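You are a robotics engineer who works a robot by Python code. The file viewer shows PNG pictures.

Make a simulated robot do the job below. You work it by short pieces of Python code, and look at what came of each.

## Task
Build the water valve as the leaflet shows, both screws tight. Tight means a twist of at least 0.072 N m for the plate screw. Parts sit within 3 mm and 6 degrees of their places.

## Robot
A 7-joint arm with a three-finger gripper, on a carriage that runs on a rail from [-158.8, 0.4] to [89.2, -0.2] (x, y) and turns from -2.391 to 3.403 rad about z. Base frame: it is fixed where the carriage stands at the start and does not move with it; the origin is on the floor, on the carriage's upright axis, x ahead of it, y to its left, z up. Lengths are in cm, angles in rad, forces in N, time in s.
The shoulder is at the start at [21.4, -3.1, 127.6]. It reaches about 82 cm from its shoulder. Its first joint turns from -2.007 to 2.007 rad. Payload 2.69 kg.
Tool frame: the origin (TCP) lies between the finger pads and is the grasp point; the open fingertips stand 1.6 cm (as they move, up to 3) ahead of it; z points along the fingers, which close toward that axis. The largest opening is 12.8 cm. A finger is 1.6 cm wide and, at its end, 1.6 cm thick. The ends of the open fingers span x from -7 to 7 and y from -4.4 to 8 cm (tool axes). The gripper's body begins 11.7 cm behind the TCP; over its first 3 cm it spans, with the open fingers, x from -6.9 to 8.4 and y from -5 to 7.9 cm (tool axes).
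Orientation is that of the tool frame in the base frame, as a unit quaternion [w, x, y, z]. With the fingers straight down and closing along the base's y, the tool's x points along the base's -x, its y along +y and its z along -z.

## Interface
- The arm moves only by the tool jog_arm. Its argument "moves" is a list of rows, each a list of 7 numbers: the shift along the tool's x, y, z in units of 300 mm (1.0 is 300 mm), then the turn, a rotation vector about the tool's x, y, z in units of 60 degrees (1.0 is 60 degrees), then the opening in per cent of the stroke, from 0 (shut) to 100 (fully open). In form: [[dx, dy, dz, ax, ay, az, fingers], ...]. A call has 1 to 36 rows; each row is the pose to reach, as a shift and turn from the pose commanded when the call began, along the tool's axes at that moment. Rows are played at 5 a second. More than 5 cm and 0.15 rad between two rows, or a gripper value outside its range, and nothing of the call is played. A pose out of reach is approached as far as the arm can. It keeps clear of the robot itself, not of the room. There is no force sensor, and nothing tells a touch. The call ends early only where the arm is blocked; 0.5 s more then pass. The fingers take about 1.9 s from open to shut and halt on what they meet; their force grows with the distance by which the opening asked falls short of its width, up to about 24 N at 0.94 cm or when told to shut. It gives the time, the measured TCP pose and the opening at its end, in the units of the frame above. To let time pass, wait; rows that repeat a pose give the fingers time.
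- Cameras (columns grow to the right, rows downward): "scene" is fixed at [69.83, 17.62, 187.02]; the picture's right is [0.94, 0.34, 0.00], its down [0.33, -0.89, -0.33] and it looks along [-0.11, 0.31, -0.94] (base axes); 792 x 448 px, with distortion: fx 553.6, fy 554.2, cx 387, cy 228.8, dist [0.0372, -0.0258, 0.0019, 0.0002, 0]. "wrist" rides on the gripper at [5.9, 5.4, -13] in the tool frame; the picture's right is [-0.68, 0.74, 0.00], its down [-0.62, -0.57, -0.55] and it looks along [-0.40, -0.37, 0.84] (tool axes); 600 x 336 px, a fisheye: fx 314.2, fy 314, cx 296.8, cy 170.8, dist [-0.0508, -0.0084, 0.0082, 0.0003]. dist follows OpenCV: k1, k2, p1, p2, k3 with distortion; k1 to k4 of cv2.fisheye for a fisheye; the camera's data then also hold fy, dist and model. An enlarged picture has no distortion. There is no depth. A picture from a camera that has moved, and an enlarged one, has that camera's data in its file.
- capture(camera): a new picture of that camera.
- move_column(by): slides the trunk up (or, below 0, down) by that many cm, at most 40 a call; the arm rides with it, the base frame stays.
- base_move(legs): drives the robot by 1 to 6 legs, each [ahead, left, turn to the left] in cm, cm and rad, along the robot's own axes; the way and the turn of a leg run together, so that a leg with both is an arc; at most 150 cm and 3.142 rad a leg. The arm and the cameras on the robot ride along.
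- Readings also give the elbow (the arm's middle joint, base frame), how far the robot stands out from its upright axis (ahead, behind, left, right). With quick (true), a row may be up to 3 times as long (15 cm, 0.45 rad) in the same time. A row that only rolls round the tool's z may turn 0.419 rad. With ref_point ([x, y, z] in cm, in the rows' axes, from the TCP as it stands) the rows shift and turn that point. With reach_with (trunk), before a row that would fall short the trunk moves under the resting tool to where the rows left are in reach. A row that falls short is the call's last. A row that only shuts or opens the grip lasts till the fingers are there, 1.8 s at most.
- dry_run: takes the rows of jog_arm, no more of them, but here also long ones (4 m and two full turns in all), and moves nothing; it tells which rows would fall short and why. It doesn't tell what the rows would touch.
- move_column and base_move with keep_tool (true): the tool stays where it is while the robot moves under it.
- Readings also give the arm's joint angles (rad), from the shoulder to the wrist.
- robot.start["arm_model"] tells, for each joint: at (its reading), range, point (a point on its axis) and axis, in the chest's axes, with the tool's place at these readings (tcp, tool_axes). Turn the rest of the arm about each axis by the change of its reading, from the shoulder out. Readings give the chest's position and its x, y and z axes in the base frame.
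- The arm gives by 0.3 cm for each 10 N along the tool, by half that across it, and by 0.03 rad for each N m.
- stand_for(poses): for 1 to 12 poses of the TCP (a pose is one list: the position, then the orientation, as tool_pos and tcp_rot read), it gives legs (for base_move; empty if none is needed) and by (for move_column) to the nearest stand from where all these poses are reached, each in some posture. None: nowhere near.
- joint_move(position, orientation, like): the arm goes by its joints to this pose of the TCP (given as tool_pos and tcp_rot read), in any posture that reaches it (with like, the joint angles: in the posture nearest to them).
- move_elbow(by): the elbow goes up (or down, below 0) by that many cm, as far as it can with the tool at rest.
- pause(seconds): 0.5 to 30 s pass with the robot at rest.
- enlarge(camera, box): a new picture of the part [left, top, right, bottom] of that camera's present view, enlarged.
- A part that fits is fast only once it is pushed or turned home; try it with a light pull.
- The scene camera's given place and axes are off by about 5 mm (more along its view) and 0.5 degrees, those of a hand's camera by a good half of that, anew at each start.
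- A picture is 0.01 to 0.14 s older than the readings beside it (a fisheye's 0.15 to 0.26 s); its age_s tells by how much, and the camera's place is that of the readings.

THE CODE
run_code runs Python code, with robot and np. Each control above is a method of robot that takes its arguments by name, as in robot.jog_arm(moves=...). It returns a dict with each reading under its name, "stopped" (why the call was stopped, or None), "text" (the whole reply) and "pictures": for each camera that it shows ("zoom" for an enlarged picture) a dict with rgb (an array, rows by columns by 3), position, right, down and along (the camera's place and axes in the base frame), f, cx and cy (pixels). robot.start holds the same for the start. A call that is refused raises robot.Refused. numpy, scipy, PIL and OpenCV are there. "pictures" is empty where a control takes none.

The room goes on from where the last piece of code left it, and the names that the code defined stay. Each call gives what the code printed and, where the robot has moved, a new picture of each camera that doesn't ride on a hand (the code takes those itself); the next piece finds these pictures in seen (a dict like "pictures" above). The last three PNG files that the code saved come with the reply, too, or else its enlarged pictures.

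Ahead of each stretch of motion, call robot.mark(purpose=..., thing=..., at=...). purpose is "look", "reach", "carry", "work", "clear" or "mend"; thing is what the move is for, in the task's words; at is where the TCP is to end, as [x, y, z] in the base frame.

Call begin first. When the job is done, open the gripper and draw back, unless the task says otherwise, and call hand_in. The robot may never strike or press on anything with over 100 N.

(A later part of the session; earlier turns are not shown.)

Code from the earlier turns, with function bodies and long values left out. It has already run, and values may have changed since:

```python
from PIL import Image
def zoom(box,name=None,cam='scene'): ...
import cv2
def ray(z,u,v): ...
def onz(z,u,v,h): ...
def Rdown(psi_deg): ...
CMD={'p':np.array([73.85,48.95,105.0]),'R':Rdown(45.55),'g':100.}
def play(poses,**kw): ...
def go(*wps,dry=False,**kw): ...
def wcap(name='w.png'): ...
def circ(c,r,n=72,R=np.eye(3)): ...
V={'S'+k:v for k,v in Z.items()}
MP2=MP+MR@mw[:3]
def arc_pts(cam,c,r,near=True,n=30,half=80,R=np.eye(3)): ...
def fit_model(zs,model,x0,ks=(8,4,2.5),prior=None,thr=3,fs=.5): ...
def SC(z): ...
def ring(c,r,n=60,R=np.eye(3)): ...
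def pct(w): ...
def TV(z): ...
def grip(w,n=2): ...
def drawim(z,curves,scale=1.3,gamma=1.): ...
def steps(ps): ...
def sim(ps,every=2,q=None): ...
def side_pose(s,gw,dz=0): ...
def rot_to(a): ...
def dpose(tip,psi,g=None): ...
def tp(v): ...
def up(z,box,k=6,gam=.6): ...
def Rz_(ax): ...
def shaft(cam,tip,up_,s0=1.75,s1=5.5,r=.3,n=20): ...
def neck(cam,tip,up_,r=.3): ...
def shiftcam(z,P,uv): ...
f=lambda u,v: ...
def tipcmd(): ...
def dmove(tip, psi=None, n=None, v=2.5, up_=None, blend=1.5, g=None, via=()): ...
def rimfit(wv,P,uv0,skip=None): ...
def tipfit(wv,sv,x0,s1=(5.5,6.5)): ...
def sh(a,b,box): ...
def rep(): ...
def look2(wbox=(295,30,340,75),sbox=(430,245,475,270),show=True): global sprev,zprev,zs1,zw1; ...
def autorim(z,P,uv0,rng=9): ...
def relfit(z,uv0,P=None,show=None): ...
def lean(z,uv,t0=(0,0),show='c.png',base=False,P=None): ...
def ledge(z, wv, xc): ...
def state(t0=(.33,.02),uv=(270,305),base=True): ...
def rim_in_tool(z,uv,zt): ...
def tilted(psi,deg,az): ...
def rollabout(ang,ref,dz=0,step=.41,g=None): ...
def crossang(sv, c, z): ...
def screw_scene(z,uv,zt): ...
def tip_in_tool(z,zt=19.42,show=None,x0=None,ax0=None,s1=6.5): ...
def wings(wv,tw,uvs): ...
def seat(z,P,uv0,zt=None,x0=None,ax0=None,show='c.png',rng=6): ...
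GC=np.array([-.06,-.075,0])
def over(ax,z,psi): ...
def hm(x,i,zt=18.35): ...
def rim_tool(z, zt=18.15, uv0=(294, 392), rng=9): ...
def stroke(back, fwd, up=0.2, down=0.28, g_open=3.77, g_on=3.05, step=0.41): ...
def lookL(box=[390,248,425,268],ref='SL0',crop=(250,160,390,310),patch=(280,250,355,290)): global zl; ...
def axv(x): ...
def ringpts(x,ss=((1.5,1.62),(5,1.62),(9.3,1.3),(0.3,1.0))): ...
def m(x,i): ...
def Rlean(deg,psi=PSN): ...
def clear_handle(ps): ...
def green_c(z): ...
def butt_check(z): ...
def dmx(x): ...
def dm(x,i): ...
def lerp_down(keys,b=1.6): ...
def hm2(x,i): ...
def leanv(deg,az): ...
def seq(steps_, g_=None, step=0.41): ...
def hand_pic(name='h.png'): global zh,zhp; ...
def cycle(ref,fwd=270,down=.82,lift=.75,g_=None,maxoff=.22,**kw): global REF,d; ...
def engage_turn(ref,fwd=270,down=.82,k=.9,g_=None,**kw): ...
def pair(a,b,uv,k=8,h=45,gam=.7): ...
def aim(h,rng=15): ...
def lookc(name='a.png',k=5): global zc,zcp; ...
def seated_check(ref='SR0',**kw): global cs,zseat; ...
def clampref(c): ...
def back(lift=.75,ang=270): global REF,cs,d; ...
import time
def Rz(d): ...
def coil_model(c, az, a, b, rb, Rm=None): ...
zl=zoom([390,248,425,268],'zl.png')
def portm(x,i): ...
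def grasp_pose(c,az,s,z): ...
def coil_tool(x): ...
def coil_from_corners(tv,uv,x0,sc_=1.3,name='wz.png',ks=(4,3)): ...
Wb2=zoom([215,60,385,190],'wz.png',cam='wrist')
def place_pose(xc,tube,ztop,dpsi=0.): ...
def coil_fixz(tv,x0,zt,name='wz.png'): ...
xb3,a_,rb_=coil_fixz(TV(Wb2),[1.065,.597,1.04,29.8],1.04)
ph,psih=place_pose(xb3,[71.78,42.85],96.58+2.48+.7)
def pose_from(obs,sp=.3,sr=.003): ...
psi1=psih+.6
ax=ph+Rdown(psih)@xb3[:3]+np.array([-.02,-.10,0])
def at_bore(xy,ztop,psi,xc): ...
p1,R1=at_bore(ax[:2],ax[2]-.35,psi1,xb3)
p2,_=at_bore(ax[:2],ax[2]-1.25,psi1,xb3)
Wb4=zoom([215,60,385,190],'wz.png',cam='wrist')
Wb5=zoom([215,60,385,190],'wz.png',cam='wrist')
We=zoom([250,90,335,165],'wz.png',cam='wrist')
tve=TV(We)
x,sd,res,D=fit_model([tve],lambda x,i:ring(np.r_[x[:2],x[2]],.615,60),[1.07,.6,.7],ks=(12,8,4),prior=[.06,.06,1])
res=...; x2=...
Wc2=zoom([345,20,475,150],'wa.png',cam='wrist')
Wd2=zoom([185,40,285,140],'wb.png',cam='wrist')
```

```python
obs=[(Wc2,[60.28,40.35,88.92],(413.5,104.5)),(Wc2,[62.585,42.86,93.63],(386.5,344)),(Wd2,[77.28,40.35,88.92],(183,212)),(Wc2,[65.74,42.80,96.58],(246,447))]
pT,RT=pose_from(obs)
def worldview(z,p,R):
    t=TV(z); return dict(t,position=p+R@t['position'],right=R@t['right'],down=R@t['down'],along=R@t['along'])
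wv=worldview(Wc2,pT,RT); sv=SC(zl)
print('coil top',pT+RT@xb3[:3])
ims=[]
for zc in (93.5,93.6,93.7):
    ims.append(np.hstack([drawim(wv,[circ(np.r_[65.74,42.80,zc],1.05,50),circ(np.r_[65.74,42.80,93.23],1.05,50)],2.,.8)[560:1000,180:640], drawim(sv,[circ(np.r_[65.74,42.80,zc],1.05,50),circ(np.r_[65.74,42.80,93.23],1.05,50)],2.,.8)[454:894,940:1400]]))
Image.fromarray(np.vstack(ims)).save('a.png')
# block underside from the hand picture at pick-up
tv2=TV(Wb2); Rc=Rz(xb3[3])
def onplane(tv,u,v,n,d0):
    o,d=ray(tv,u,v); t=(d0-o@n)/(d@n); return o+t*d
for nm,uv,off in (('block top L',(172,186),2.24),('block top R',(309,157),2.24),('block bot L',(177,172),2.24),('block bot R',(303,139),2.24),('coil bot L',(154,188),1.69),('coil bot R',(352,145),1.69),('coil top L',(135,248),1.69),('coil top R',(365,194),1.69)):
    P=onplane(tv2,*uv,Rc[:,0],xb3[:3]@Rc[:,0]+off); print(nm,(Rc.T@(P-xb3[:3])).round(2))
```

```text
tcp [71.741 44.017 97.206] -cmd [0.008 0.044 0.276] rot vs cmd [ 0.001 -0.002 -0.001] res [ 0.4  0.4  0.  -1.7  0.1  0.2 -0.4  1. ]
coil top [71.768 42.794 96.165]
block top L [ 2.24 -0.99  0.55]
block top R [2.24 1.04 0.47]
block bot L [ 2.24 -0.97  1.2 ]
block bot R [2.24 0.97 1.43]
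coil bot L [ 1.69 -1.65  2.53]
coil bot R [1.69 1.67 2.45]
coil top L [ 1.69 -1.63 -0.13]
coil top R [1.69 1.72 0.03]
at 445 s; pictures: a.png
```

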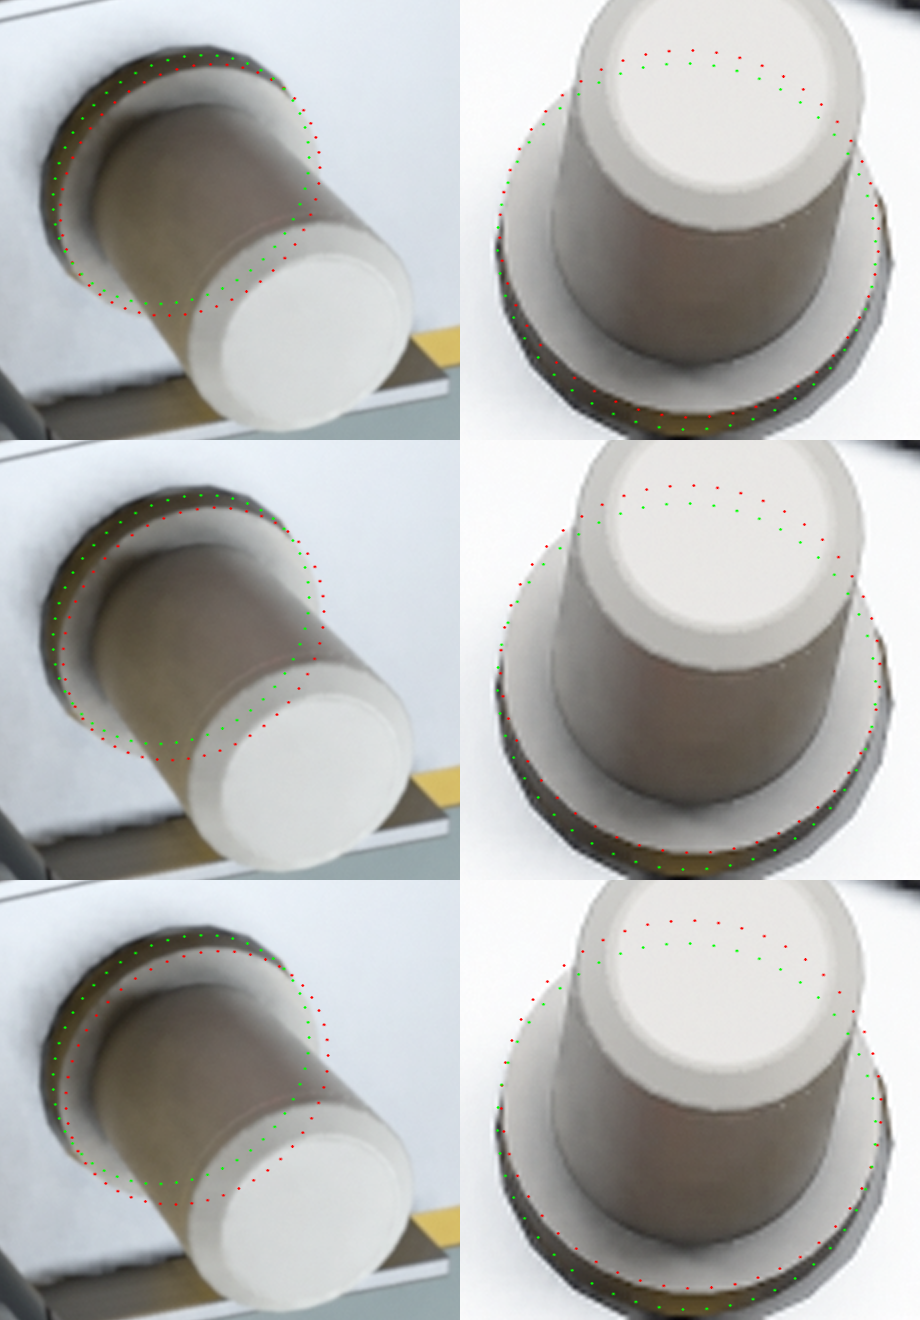

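```python
r=go(dict(p=CMD['p']-[0,0,.35],n=3),blend=1.)
time.sleep(.6)
def protr(name='wz.png',x0=None):
    x0=xb3 if x0 is None else x0
    A=zoom([215,60,385,190],None,cam='wrist'); 
    xx,sd,res,D=fit_model([TV(A)],lambda x,i:coil_model(x[:3],x[3],1.684,1.684,.837),x0,ks=(8,5,3)); print('coil in hand',xx.round(3),res)
    We=zoom([250,90,335,165],None,cam='wrist'); tve=TV(We)
    x2,sd,res,D=fit_model([tve],lambda x,i:arc_pts(MP2,np.r_[x[:2],x[2]],.775,near=False,half=80,n=40),[xx[0]+.015,xx[1]+.01,xx[2]-.35],ks=(14,8,4),prior=[.03,.03,1]); print('far rim',x2.round(3),res,'rim above coil',round(xx[2]-x2[2],3))
    Image.fromarray(drawim(tve,[circ(x2,.775,60)],1.3,.6)).save(name); return xx
xx=protr()
```

```text
t 446.2 pos [71.69 43.99 97.24] meas-cmd [-0.04  0.02  0.66] rot [ 0.001 -0.003 -0.003] yaw 120.3 gw 4.12 q [-0.11 -0.17  0.32  2.04 -0.24  0.91 -1.26]  
coil in hand [ 1.073  0.604  1.038 29.927] 0.259497432975039
far rim [1.096 0.614 0.736] 0.12236099052958047 rim above coil 0.302
at 446 s; pictures: scene, wz.png
```

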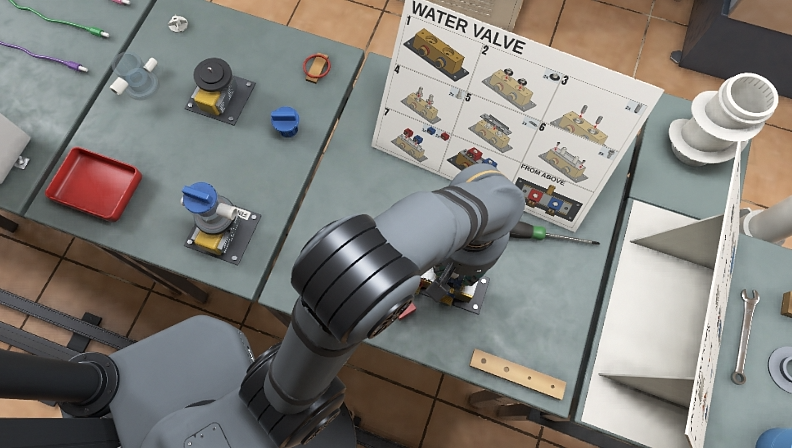

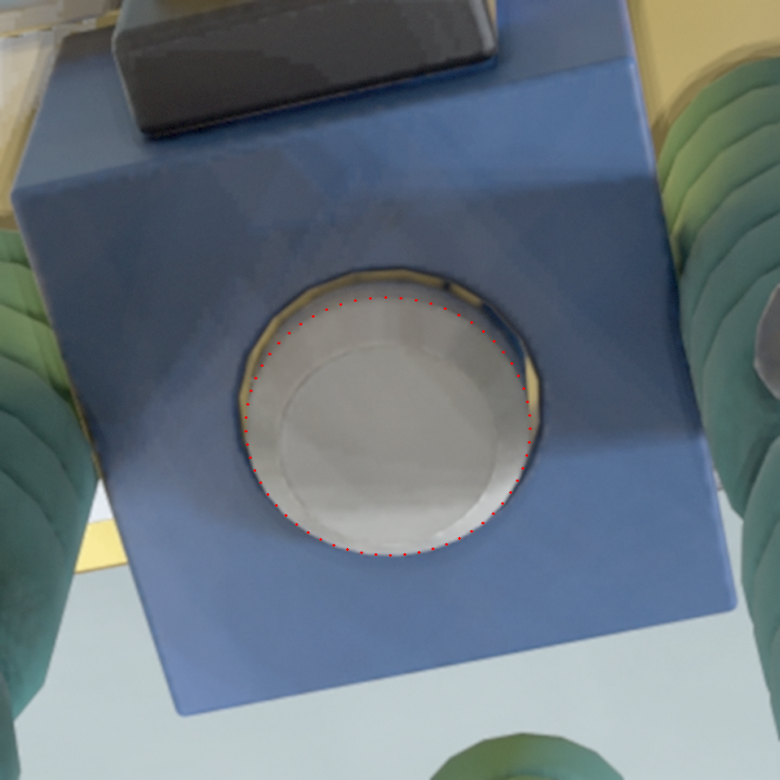

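```python
w=wcap('w.png'); print(list(V.keys()))
```

```text
['Sbody', 'Sl', 'Spl', 'Sm', 'Ssd', 'Srack', 'Sred', 'Sblue', 'St2', 'Sf3', '0a', '0b', '0c', '1a', '1b', '1c', '2a', '2b', '3a', '3b', '3f', '3d', 'SdA', 'Sscr', 'Wred', 'SL0', 'SR0', 'Sred2', 'Sblue2', 'SL1', 'SR1']
at 446 s; pictures: w.png
```

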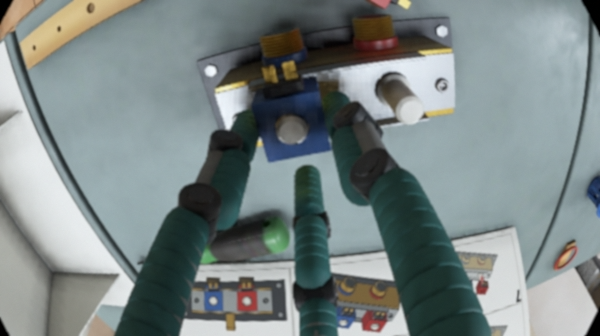

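```python
L1=zoom([330,280,400,335],None,cam='wrist'); Image.fromarray(L1['rgb'][::-1,::-1]).save('a.png')
L2=zoom([440,135,510,195],'b.png')
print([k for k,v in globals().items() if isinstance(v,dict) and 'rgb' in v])
```

```text
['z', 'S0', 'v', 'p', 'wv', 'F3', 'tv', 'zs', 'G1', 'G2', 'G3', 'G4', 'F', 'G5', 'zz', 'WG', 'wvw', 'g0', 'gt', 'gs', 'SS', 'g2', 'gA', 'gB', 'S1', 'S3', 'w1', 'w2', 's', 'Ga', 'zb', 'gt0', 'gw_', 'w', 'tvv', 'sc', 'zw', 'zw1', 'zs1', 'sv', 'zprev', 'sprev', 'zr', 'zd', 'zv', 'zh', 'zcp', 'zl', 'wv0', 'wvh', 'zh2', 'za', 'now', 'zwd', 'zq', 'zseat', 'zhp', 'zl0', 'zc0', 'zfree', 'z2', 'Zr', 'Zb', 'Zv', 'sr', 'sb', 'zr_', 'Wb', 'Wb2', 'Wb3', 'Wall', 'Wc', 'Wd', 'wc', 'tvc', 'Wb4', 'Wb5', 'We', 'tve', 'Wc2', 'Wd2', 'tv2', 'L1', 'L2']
at 446 s; pictures: a.png, b.png
```

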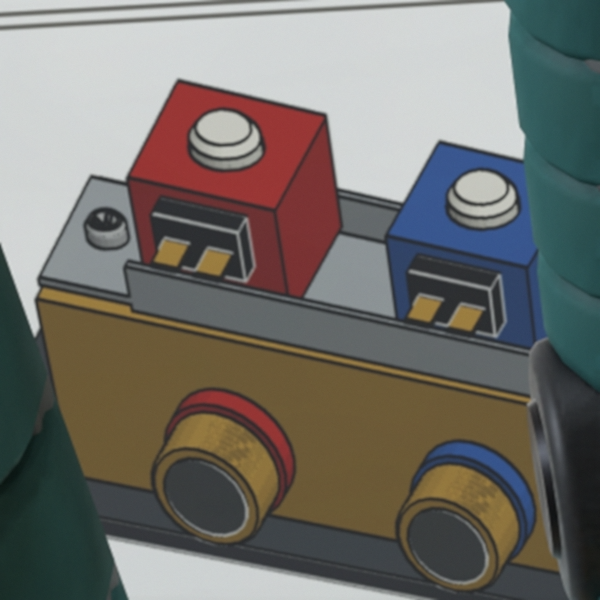

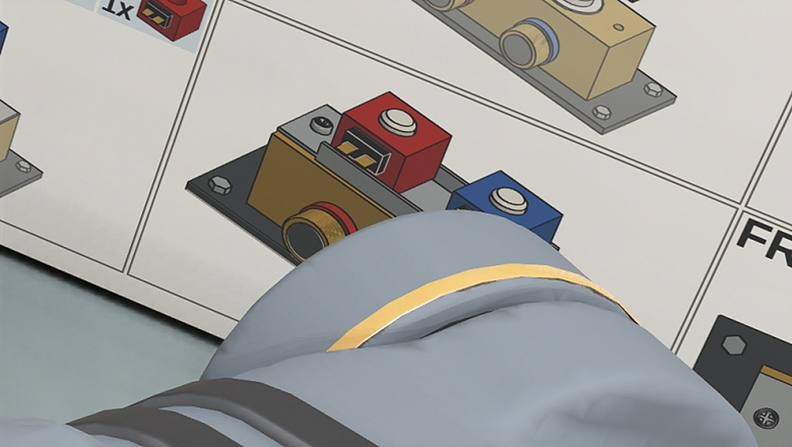

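```python
pp=CMD['p'].copy(); pp[2]=97.24+.25
r=go(dict(p=pp,n=3),blend=1.)
time.sleep(.6)
xx=protr()
```

```text
t 447.3 pos [71.8  44.04 97.47] meas-cmd [ 0.07  0.07 -0.02] rot [-0.001 -0.002 -0.003] yaw 120.3 gw 4.12 q [-0.1  -0.18  0.31  2.04 -0.25  0.92 -1.26]  
coil in hand [ 1.077  0.608  1.031 29.939] 0.26405458530111864
far rim [1.109 0.607 0.874] 0.18906823969715203 rim above coil 0.156
at 447 s; pictures: scene, wz.png
```

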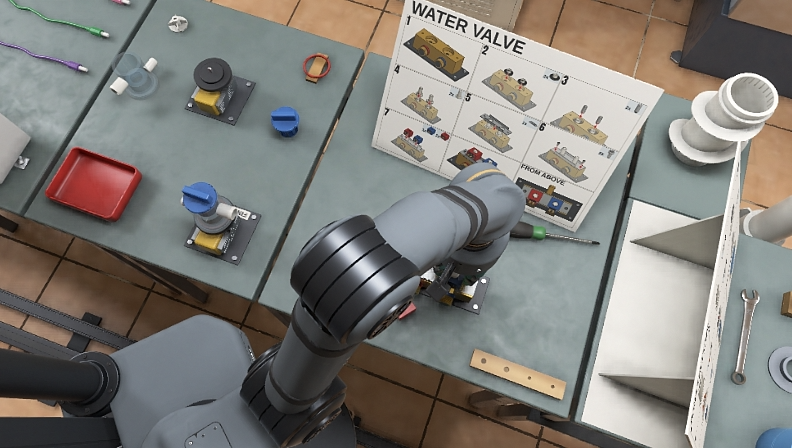

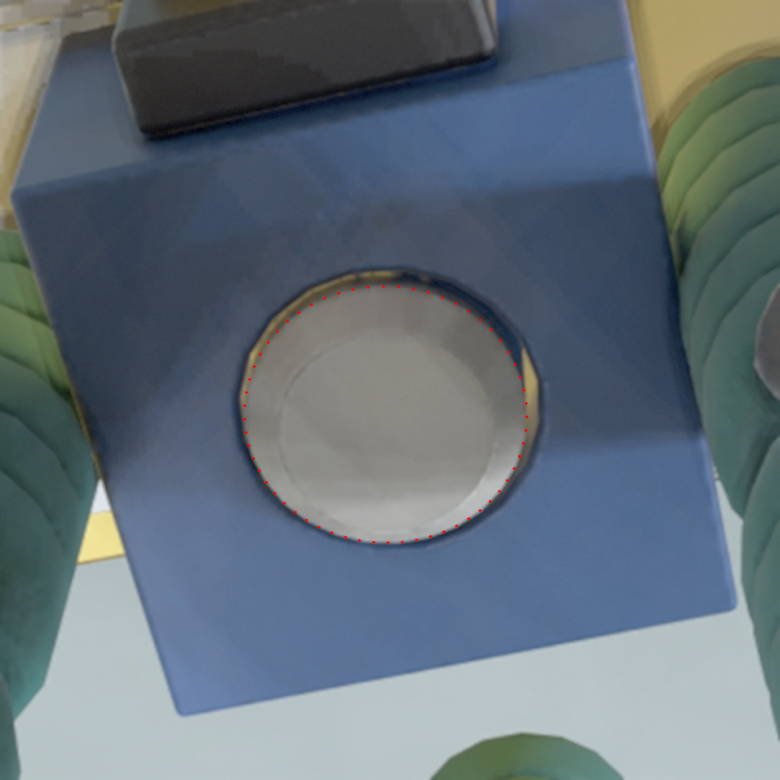

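```python
pp=CMD['p'].copy(); pp[2]=97.05
r=go(dict(p=pp,n=2),blend=1.)
pr,psir=grasp_pose(Xred,141.97,1.0,91.75); print(pr,psir)
robot.mark(purpose='clear',thing='blue coil',at=[float(pp[0]),float(pp[1]),100.4])
g1=pct(5.1)
pq=pp.copy(); pq[2]=97.25
r=play([(pq,CMD['R'].copy(),g1)]*3)
keys=[(0,[*pq,psi1,g1,0,0,0]),(4,[pq[0],pq[1],100.5,psi1,g1,0,0,0]),(12,[pr[0]+.8,pr[1]+1.6,100.5,psi1-92,g1,0,0,0]),(5,[pr[0],pr[1],95.6,psir,g1,0,0,0])]
ps=lerp_down(keys,1.6); print(len(ps),steps(ps)); q=sim(ps,3)
robot.mark(purpose='reach',thing='red coil',at=[float(v) for v in pr])
r=play(ps)
time.sleep(.6)
w=wcap('w.png'); Wr=zoom([205,20,365,150],'wz.png',cam='wrist')
```

```text
t 448.0 pos [71.75 44.02 97.22] meas-cmd [0.02 0.05 0.17] rot [-0.001 -0.002 -0.003] yaw 120.3 gw 4.12 q [-0.11 -0.18  0.32  2.04 -0.24  0.91 -1.26]  
[67.051 34.445 91.75 ] -8.030000000000001
t 448.7 pos [71.75 44.02 97.22] meas-cmd [ 0.02  0.05 -0.03] rot [-0.001 -0.002 -0.003] yaw 120.3 gw 5.11 q [-0.1  -0.18  0.32  2.04 -0.24  0.91 -1.26]  
23 (np.float64(1.0251203848342407), 0.13148147031690663)
0 [71.7 44.  97.5] [-0.1  -0.18  0.32  2.05 -0.23  0.89 -1.26] 0.0 elbow [ 63.  28. 140.] wrist [ 72.  44. 126.] cam [ 70.  36. 111.]
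3 [71.7 44.  99.8] [-0.1  -0.18  0.28  2.01 -0.27  1.   -1.29] 0.0 elbow [ 62.  26. 140.] wrist [ 72.  44. 128.] cam [ 70.  36. 113.]
6 [ 71.1  42.6 100.5] [-0.14 -0.12  0.21  2.07 -0.27  1.   -1.04] 0.0 elbow [ 61.  25. 141.] wrist [ 71.  43. 129.] cam [ 67.  36. 114.]
9 [ 70.1  40.7 100.5] [-0.19 -0.03  0.15  2.16 -0.26  0.97 -0.67] 0.0 elbow [ 60.  24. 142.] wrist [ 70.  41. 129.] cam [ 64.  36. 114.]
12 [ 69.2  38.7 100.5] [-0.25  0.07  0.08  2.25 -0.25  0.94 -0.31] 0.0 elbow [ 58.  23. 142.] wrist [ 69.  39. 129.] cam [ 62.  36. 114.]
15 [ 68.2  36.8 100.5] [-0.31  0.18  0.02  2.33 -0.24  0.92  0.04] 0.0 elbow [ 57.  22. 142.] wrist [ 68.  37. 129.] cam [ 60.  37. 114.]
18 [67.6 35.4 98.7] [-0.37  0.3   0.03  2.42 -0.21  0.81  0.4 ] 0.0 elbow [ 56.  22. 142.] wrist [ 68.  35. 127.] cam [ 60.  39. 112.]
21 [67.1 34.5 95.9] [-0.44  0.42  0.09  2.5  -0.16  0.63  0.75] 0.0 elbow [ 57.  24. 142.] wrist [ 67.  35. 124.] cam [ 62.  40. 109.]
22 [67.1 34.4 95.6] [-0.44  0.43  0.1   2.51 -0.16  0.61  0.79] 0.0 elbow [ 57.  24. 142.] wrist [ 67.  34. 124.] cam [ 62.  41. 109.]
t 453.7 pos [67.18 34.64 95.54] meas-cmd [ 0.13  0.2  -0.06] rot [-0.    -0.002 -0.004] yaw -8.3 gw 5.08 q [-0.42  0.4   0.08  2.5  -0.17  0.65  0.8 ]
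at 454 s; pictures: scene, w.png, wz.png
```

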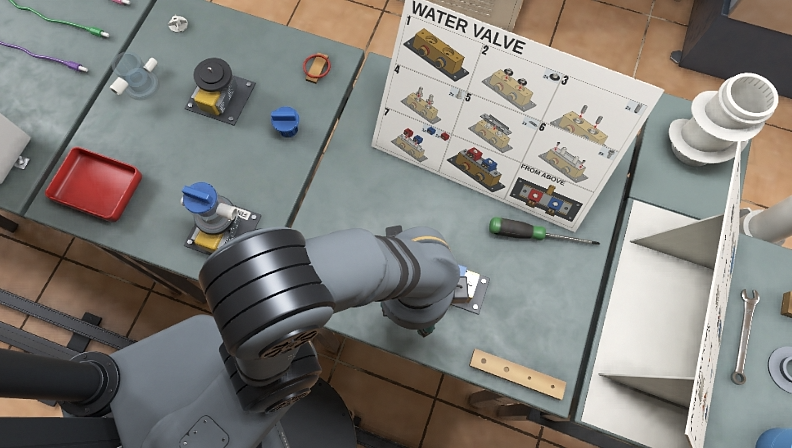

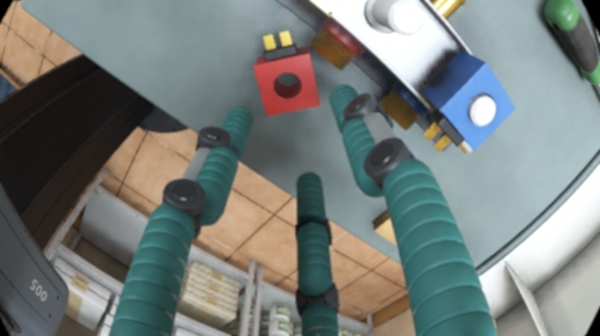

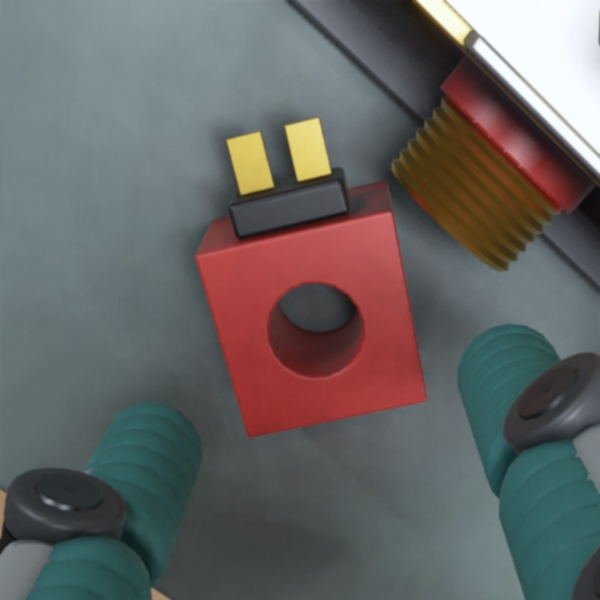

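```python
tvr=TV(Wr)
xr=coil_from_corners(tvr,[(196,256),(393,210),(427,401),(248,437)],[2.03,1.13,4.9,30],sc_=1.)
xx,sd,res,D=fit_model([tvr],lambda x,i:coil_model(x[:3],x[3],1.684,1.684,.837),xr,ks=(5,4,3)); print(xx.round(3),res)
xf,_,_=coil_fixz(tvr,xx,4.88)
want=np.r_[GC[:2],0]+2.42*Rz(30)[:,0]; print('want',want)
pc=onz(tvr,501,270,95.55-90.3); print('port corner tool',pc)
rr=5.08/2+.8; fa=np.r_[GC[:2],0]+rr*np.array([np.cos(np.radians(330)),np.sin(np.radians(330)),0]); fb=np.r_[GC[:2],0]+rr*np.array([0,1,0])
for f in (fa,fb): print('finger in coil frame',(Rz(xf[3]).T@(f-xf[:3]))[:2].round(2),'to port',np.linalg.norm((f-pc)[:2])-.8)
```

```text
corners [ 2.059  1.098  4.715 30.28 ] [-0.1 -0.9 -0.5  0.6  0.2 -0.1  0.4  0.4]
edges [ 2.076  1.085  4.7   30.046] 0.37759797676928
[ 2.036  1.046  4.876 30.02 ] 0.2730912178770001
fixz [ 2.035  1.045 30.024  1.684  0.838] 0.24526697807190004
want [2.036 1.135 0.   ]
port corner tool [0.557 4.058 5.25 ]
finger in coil frame [-0.71 -2.81] to port 5.433373039179976
finger in coil frame [-0.7   2.97] to port 0.20488908270781359
at 454 s; pictures: wz.png
```

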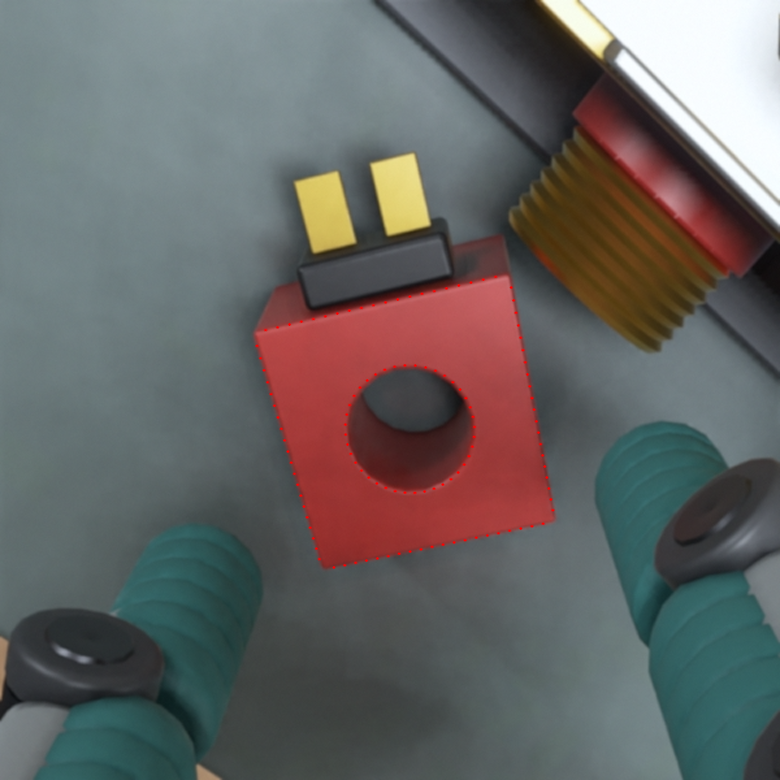

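```python
pr2=pr+CMD['R']@np.array([-.08,-.14,0])
r=go(dict(p=pr2+[0,0,2.9],v=1.0),dict(p=pr2,v=.8),blend=1.3)
d=np.array(r['tool_pos'])-CMD['p']
if abs(d[2])<.2 and not r['stopped']:
    r=grip(3.0,3)
time.sleep(.6)
w=wcap('w.png'); Wr2=zoom([205,40,375,170],'wz.png',cam='wrist')
```

```text
t 455.3 pos [67.1  34.35 91.71] meas-cmd [-0.01  0.05 -0.04] rot [-0.    -0.002 -0.002] yaw -8.1 gw 5.08 q [-0.5   0.54  0.24  2.54 -0.1   0.42  0.79]  
t 456.5 pos [67.09 34.44 91.75] meas-cmd [-0.02  0.14  0.  ] rot [-0.    -0.002 -0.002] yaw -8.1 gw 4.12 q [-0.5   0.54  0.24  2.54 -0.11  0.42  0.8 ]
at 457 s; pictures: scene, w.png, wz.png
```

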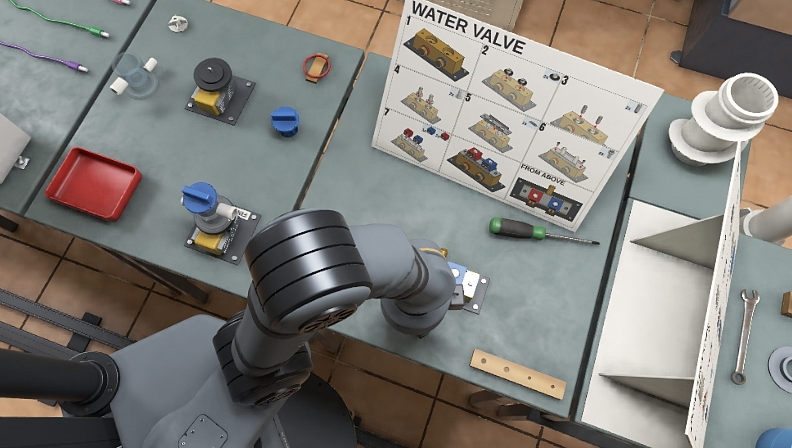

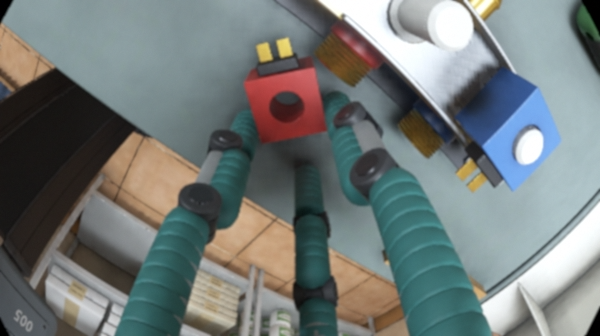

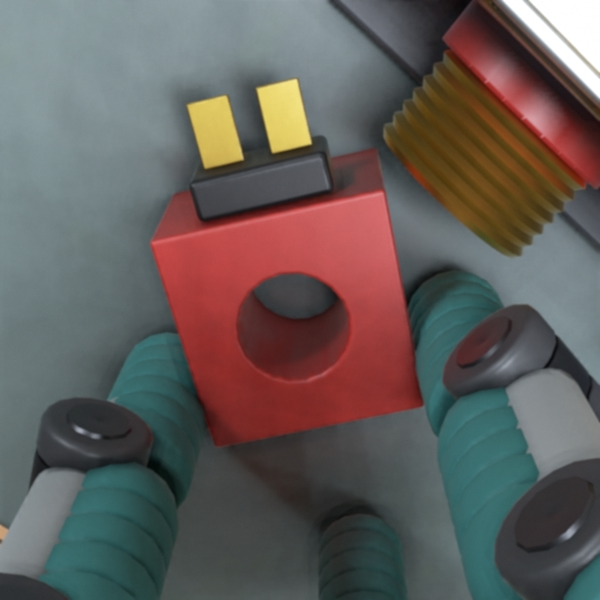

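```python
tv2=TV(Wr2)
x_=coil_from_corners(tv2,[(151,243),(386,191),(424,407),(215,446)],[2.03,1.13,1.05,30],sc_=1.)
xr2,sd,res,D=fit_model([tv2],lambda x,i:coil_model(x[:3],x[3],1.684,1.684,.837),x_,ks=(5,4,3)); print(xr2.round(3),res)
TL=np.array([65.745,42.80])
psih=120.+(xr2[3]-30.)+.6
ph,Rh=at_bore(TL+[0,-.04],96.58+2.48+.7,psih,xr2); print(ph,psih)
p0=CMD['p'].copy(); g=CMD['g']
keys=[(0,[*p0,psir,g,0,0,0]),(3,[p0[0],p0[1]-.15,p0[2]+3,psir,g,0,0,0]),(6,[p0[0]-.3,p0[1]+1.6,101.3,psir+46,g,0,0,0]),(9,[ph[0]+.1,ph[1]-.6,101.8,psih-13,g,0,0,0]),(2,[*ph,psih,g,0,0,0])]
ps=lerp_down(keys,1.8); print(len(ps),steps(ps)); q=sim(ps,3)
robot.mark(purpose='carry',thing='red coil',at=[float(ph[0]),float(ph[1]),97.2])
r=play(ps)
time.sleep(.6)
w=wcap('w.png'); Wr3=zoom([205,40,375,170],'wz.png',cam='wrist'); Wall=zoom([100,0,400,200],'wa.png',cam='wrist')
```

```text
corners [ 2.104  1.223  0.921 30.376] [ 0.6 -1.  -0.6 -0.  -0.3 -0.   0.4  1.1]
edges [ 2.136  1.222  0.883 30.129] 0.4583900891940247
[ 2.097  1.184  1.021 30.101] 0.2743864543023642
[ 65.692  45.168 100.781] 120.70124694756664
22 (np.float64(1.1207815051460202), 0.1339973169014498)
0 [67.1 34.3 92. ] [-0.5   0.54  0.25  2.55 -0.1   0.4   0.8 ] 0.0 elbow [ 59.  27. 141.] wrist [ 67.  34. 120.] cam [ 62.  40. 105.]
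3 [67.1 34.2 94.8] [-0.49  0.51  0.13  2.51 -0.15  0.57  0.73] 0.0 elbow [ 57.  24. 142.] wrist [ 67.  34. 123.] cam [ 62.  40. 108.]
6 [67.  35.  98.1] [-0.43  0.39  0.03  2.45 -0.2   0.77  0.37] 0.0 elbow [ 55.  22. 142.] wrist [ 67.  35. 126.] cam [ 60.  39. 111.]
9 [ 66.8  36.1 101.1] [-0.38  0.26 -0.03  2.36 -0.25  0.95 -0.01] 0.0 elbow [ 55.  21. 143.] wrist [ 67.  36. 129.] cam [ 59.  37. 114.]
12 [ 66.5  38.8 101.5] [-0.35  0.14  0.02  2.28 -0.26  0.98 -0.32] 0.0 elbow [ 56.  22. 142.] wrist [ 66.  39. 129.] cam [ 59.  36. 115.]
15 [ 66.1  41.6 101.6] [-0.32  0.03  0.09  2.18 -0.27  1.01 -0.65] 0.0 elbow [ 57.  24. 142.] wrist [ 66.  42. 130.] cam [ 60.  36. 115.]
18 [ 65.8  44.4 101.7] [-0.3  -0.07  0.16  2.08 -0.28  1.05 -0.99] 0.0 elbow [ 58.  26. 142.] wrist [ 66.  44. 130.] cam [ 62.  37. 115.]
21 [ 65.7  45.2 100.8] [-0.27 -0.12  0.2   2.07 -0.27  1.01 -1.19] 0.0 elbow [ 58.  27. 141.] wrist [ 66.  45. 129.] cam [ 64.  37. 114.]
t 461.2 pos [ 65.69  45.12 100.67] meas-cmd [-0.   -0.05 -0.11] rot [-0.    -0.004  0.002] yaw 120.8 gw 4.12 q [-0.33 -0.03  0.19  2.06 -0.28  1.04 -1.23]
at 461 s; pictures: scene, w.png, wz.png, wa.png
```

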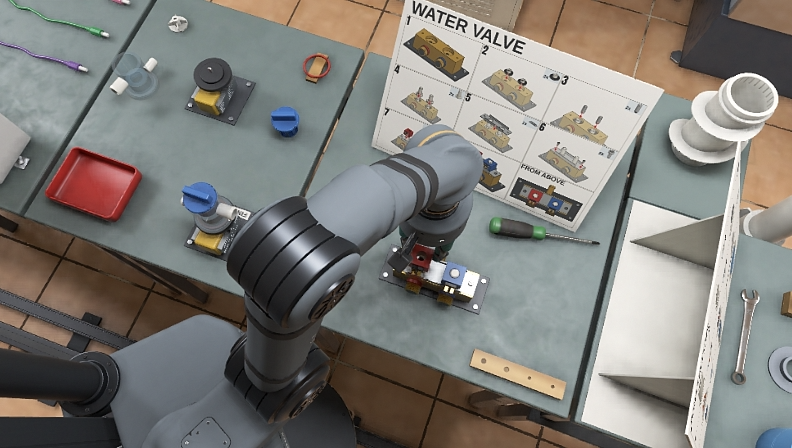

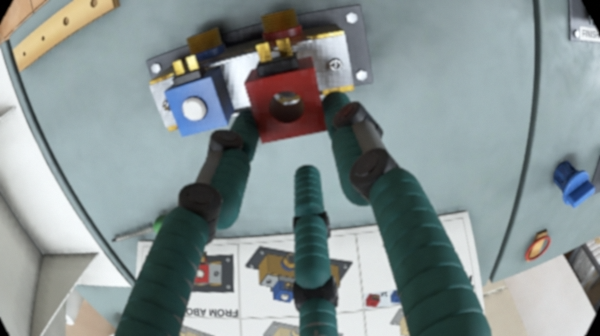

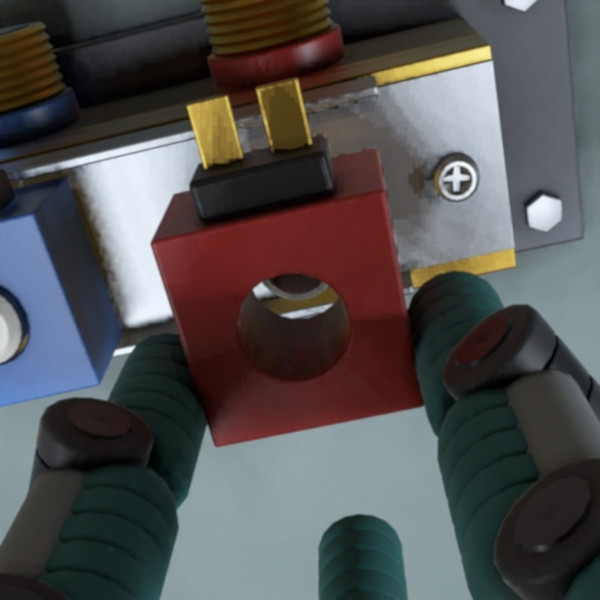

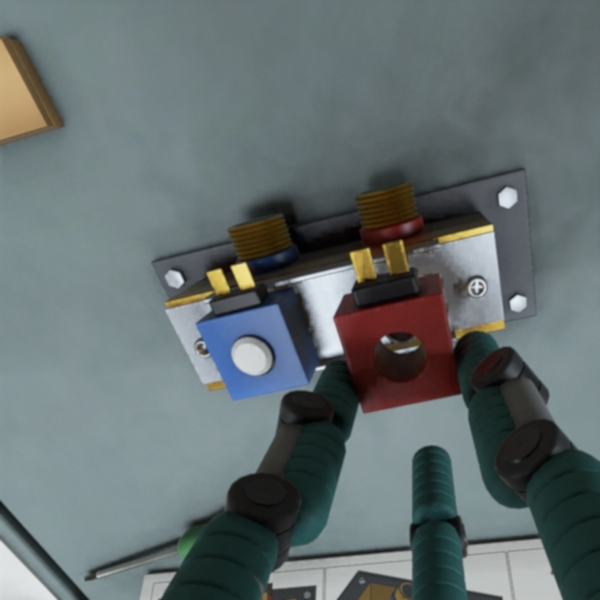

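```python
xr3,sd,res,D=fit_model([TV(Wr3)],lambda x,i:coil_model(x[:3],x[3],1.684,1.684,.837),xr2,ks=(5,4,3)); print(xr3.round(3),res)
obs=[(Wall,[60.28,40.35,88.92],(508,197)),(Wall,[60.28,45.35,88.92],(518.5,302.5)),(Wall,[77.28,40.35,88.92],(174.5,278.5)),(Wr3,[62.585,42.86,93.63],(457.5,180)),(Wr3,[60.28,45.35,88.92],(545,213)),(Wall,[71.745,42.80,96.58],(251,357))]
pT,RT=pose_from(obs)
print('bore bottom',(pT+RT@(xr3[:3]+[0,0,2.48])).round(3))
Wh=zoom([267,82,307,122],None,cam='wrist'); th=TV(Wh)
ct=RT.T@(np.r_[TL,96.45]-pT); print('tube in tool',ct)
Image.fromarray(drawim(th,[circ(ct,.775,80),circ(ct-[0,0,.14],.615,80),circ(np.r_[xr3[:2],ct[2]],.775,80),circ(xr3[:3]+[0,0,2.48],.837,80)],1.5,.6)).save('wz.png')
```

```text
[ 2.097  1.192  1.019 30.089] 0.40513324420094066
tcp [ 65.678  45.208 100.835] -cmd [-0.014  0.04   0.055] rot vs cmd [ 0.    -0.005 -0.004] res [ 0.3  0.6 -0.5  0.9 -0.4 -2.1  0.9  0.4 -0.7  0.3 -0.2 -0.7]
bore bottom [65.729 42.796 97.336]
tube in tool [2.1   1.18  4.385]
at 461 s; pictures: wz.png
```

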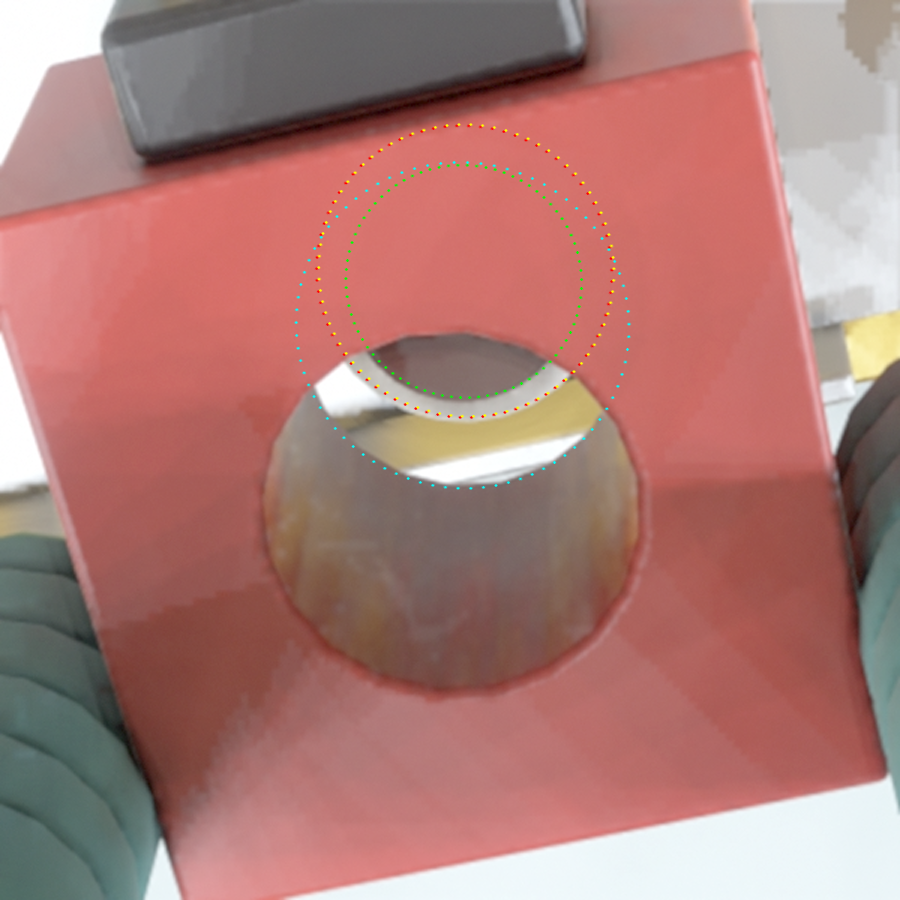

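```python
robot.mark(purpose='work',thing='red coil',at=[float(ph[0]),float(ph[1]),97.2])
r=go(dict(p=ph-[0,0,1.3],v=.35),blend=1.2)
if r['tool_pos'][2]-CMD['p'][2]<.15 and not r['stopped']:
    r=go(dict(p=np.r_[ph[:2],97.8],v=.6),dict(p=np.r_[ph[:2],96.7],v=.3),blend=1.2)
time.sleep(.6)
A=zoom([205,40,375,170],'wa.png',cam='wrist')
xx,sd,res,D=fit_model([TV(A)],lambda x,i:coil_model(x[:3],x[3],1.684,1.684,.837),xr3,ks=(8,5,3)); print('coil in hand',xx.round(3),res)
We=zoom([245,68,330,143],None,cam='wrist'); tve=TV(We)
x2,sd,res,D=fit_model([tve],lambda x,i:arc_pts(MP2,np.r_[x[:2],x[2]],.775,near=False,half=80,n=40),[xx[0]+.015,xx[1]+.01,xx[2]-.3],ks=(14,8,4),prior=[.03,.03,1]); print('far rim',x2.round(3),res,'rim above coil',round(xx[2]-x2[2],3))
Image.fromarray(drawim(tve,[circ(x2,.775,60)],1.3,.6)).save('wz.png')
```

```text
t 462.6 pos [65.64 45.29 99.41] meas-cmd [-0.05  0.12 -0.07] rot [-0.002 -0.003 -0.001] yaw 120.7 gw 4.12 q [-0.34 -0.02  0.22  2.09 -0.26  0.98 -1.21]  
t 464.3 pos [65.63 45.28 97.2 ] meas-cmd [-0.06  0.11  0.5 ] rot [-0.002 -0.003 -0.001] yaw 120.7 gw 4.12 q [-0.34 -0.02  0.27  2.12 -0.24  0.87 -1.18]  
coil in hand [ 2.092  1.185  1.039 30.07 ] 0.22720535887589557
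far rim [2.103 1.188 0.667] 0.16907852850510693 rim above coil 0.372
at 464 s; pictures: scene, wa.png, wz.png
```

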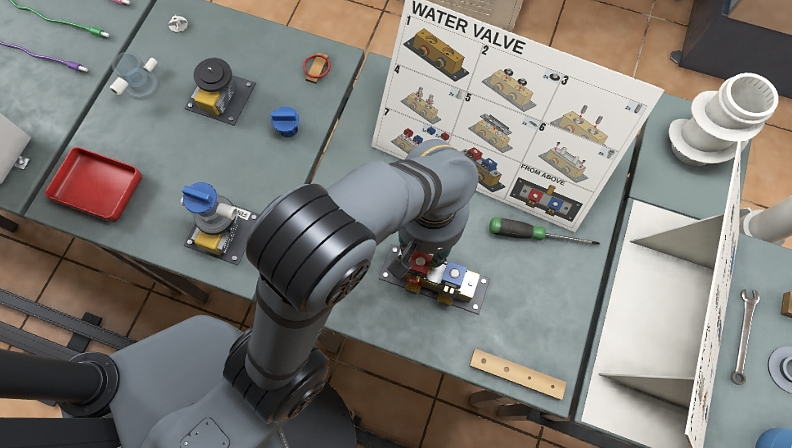

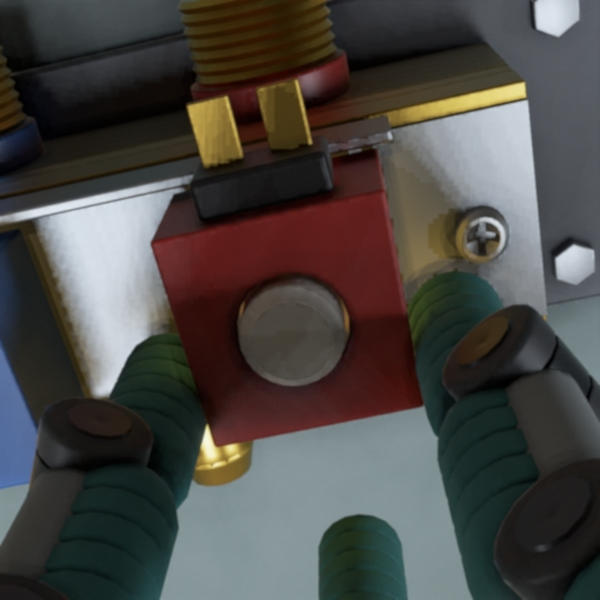

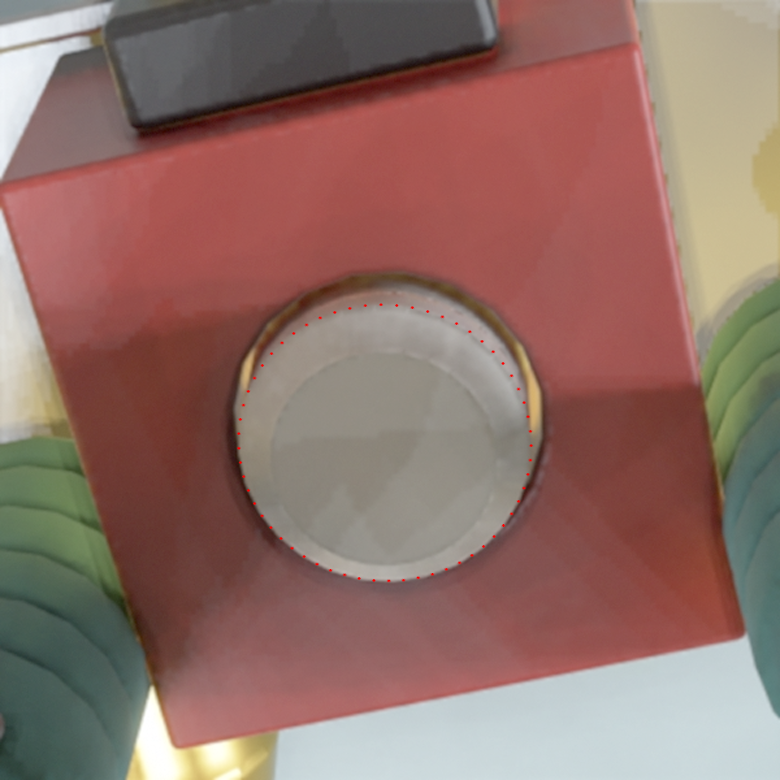

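```python
pq=np.r_[ph[:2],97.2]; g1=pct(5.1); pe=np.array([54.,43.,114.])
robot.mark(purpose='clear',thing='red coil',at=[float(v) for v in pe])
r=play([(pq-[0,0,.15],CMD['R'].copy(),CMD['g'])]+[(pq,CMD['R'].copy(),g1)]*3)
keys=[(0,[*pq,psih,g1,0,0,0]),(4,[pq[0],pq[1],101.2,psih,g1,0,0,0]),(7,[*pe,psih,pct(8),0,0,0])]
ps=lerp_down(keys,1.8); print(len(ps),steps(ps)); q=sim(ps,4)
r=play(ps)
time.sleep(.6)
w=wcap('w.png'); Zv2=zoom([375,235,500,306],'zv.png')
```

```text
t 465.2 pos [65.76 45.29 97.19] meas-cmd [ 0.07  0.12 -0.01] rot [-0.004 -0.002 -0.001] yaw 120.7 gw 5.1 q [-0.34 -0.02  0.27  2.13 -0.24  0.87 -1.18]  
13 (np.float64(2.4574920024386353), 0.0)
0 [65.7 45.2 97.5] [-0.34 -0.02  0.27  2.14 -0.22  0.85 -1.18] 0.0 elbow [ 58.  29. 140.] wrist [ 66.  45. 125.] cam [ 64.  37. 111.]
4 [ 65.3  45.1 101.4] [-0.34 -0.03  0.18  2.07 -0.28  1.04 -1.22] 0.0 elbow [ 57.  26. 141.] wrist [ 65.  45. 129.] cam [ 64.  37. 114.]
8 [ 59.1  43.9 108.4] [-0.43 -0.08 -0.02  2.   -0.39  1.37 -1.18] 0.0 elbow [ 53.  22. 143.] wrist [ 59.  44. 136.] cam [ 58.  36. 121.]
12 [ 54.  43. 114.] [-0.53 -0.13 -0.12  1.87 -0.5   1.67 -1.16] 0.0 elbow [ 51.  20. 143.] wrist [ 54.  43. 142.] cam [ 52.  35. 127.]
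t 468.6 pos [ 53.81  42.95 114.14] meas-cmd [-0.19 -0.05  0.14] rot [ 0.001 -0.005 -0.001] yaw 120.7 gw 7.93 q [-0.54 -0.11 -0.12  1.84 -0.52  1.7  -1.18]
at 469 s; pictures: scene, w.png, zv.png
```

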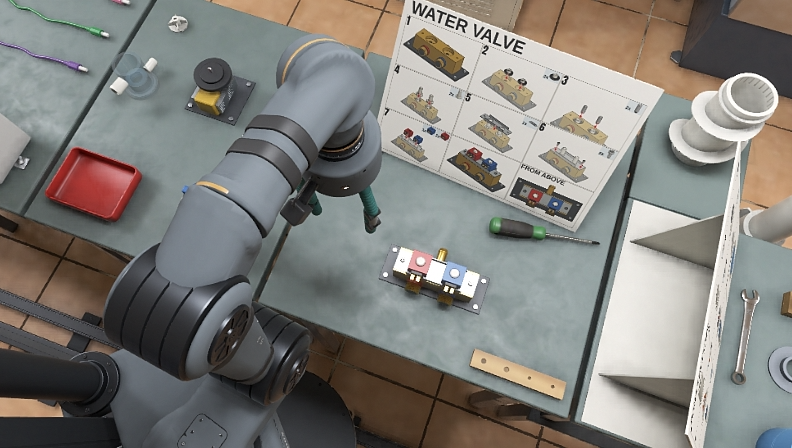

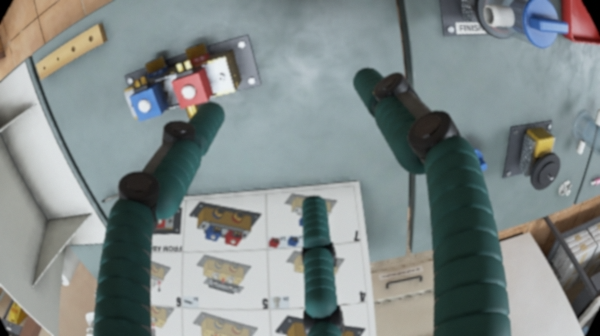

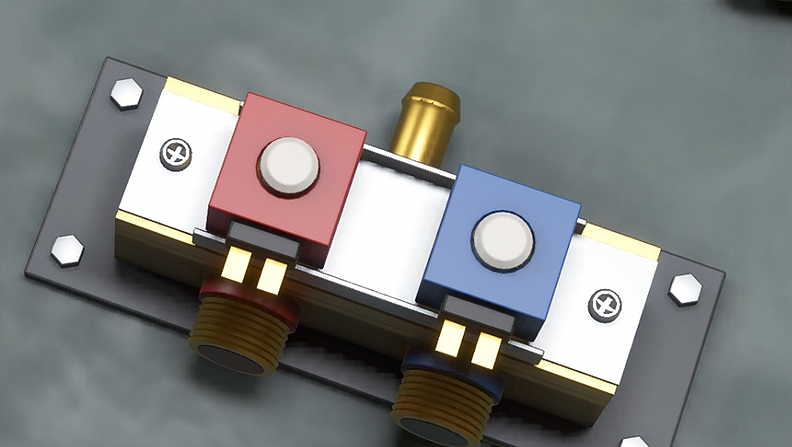

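```python
sv=SC(Zv2)
for nm,x0 in (('red',65.75),('blue',71.75)):
    x,sd,res,D=fit_model([sv],lambda x,i:coil_model(np.r_[x[:2],96.17],x[2],1.675,1.675,.84),[x0,42.8,270],ks=(6,4,2.5)); print(nm,x.round(2),round(res,2))
Lf=zoom([500,170,595,225],None); 
Image.fromarray(np.vstack([Zv2['rgb'],cv2.resize(Lf['rgb'],(792,int(Lf['rgb'].shape[0]*792/Lf['rgb'].shape[1])))])).save('a.png')
now=robot.capture(camera='scene')['pictures']['scene']; st=robot.start['pictures']['scene']
Image.fromarray(np.vstack([st['rgb'],now['rgb']])).save('b.png')
zd=zoom([480,200,610,274],'c.png'); zz=SC(zd); print(onz(zz,724,263,88.64).round(2),onz(zz,62,155,89.84).round(2))
```

```text
red [ 65.7   42.76 270.89] 0.32
blue [ 71.76  42.82 270.75] 0.33
[95.23 59.53 88.64] [75.18 55.44 89.84]
at 469 s; pictures: a.png, b.png, c.png
```

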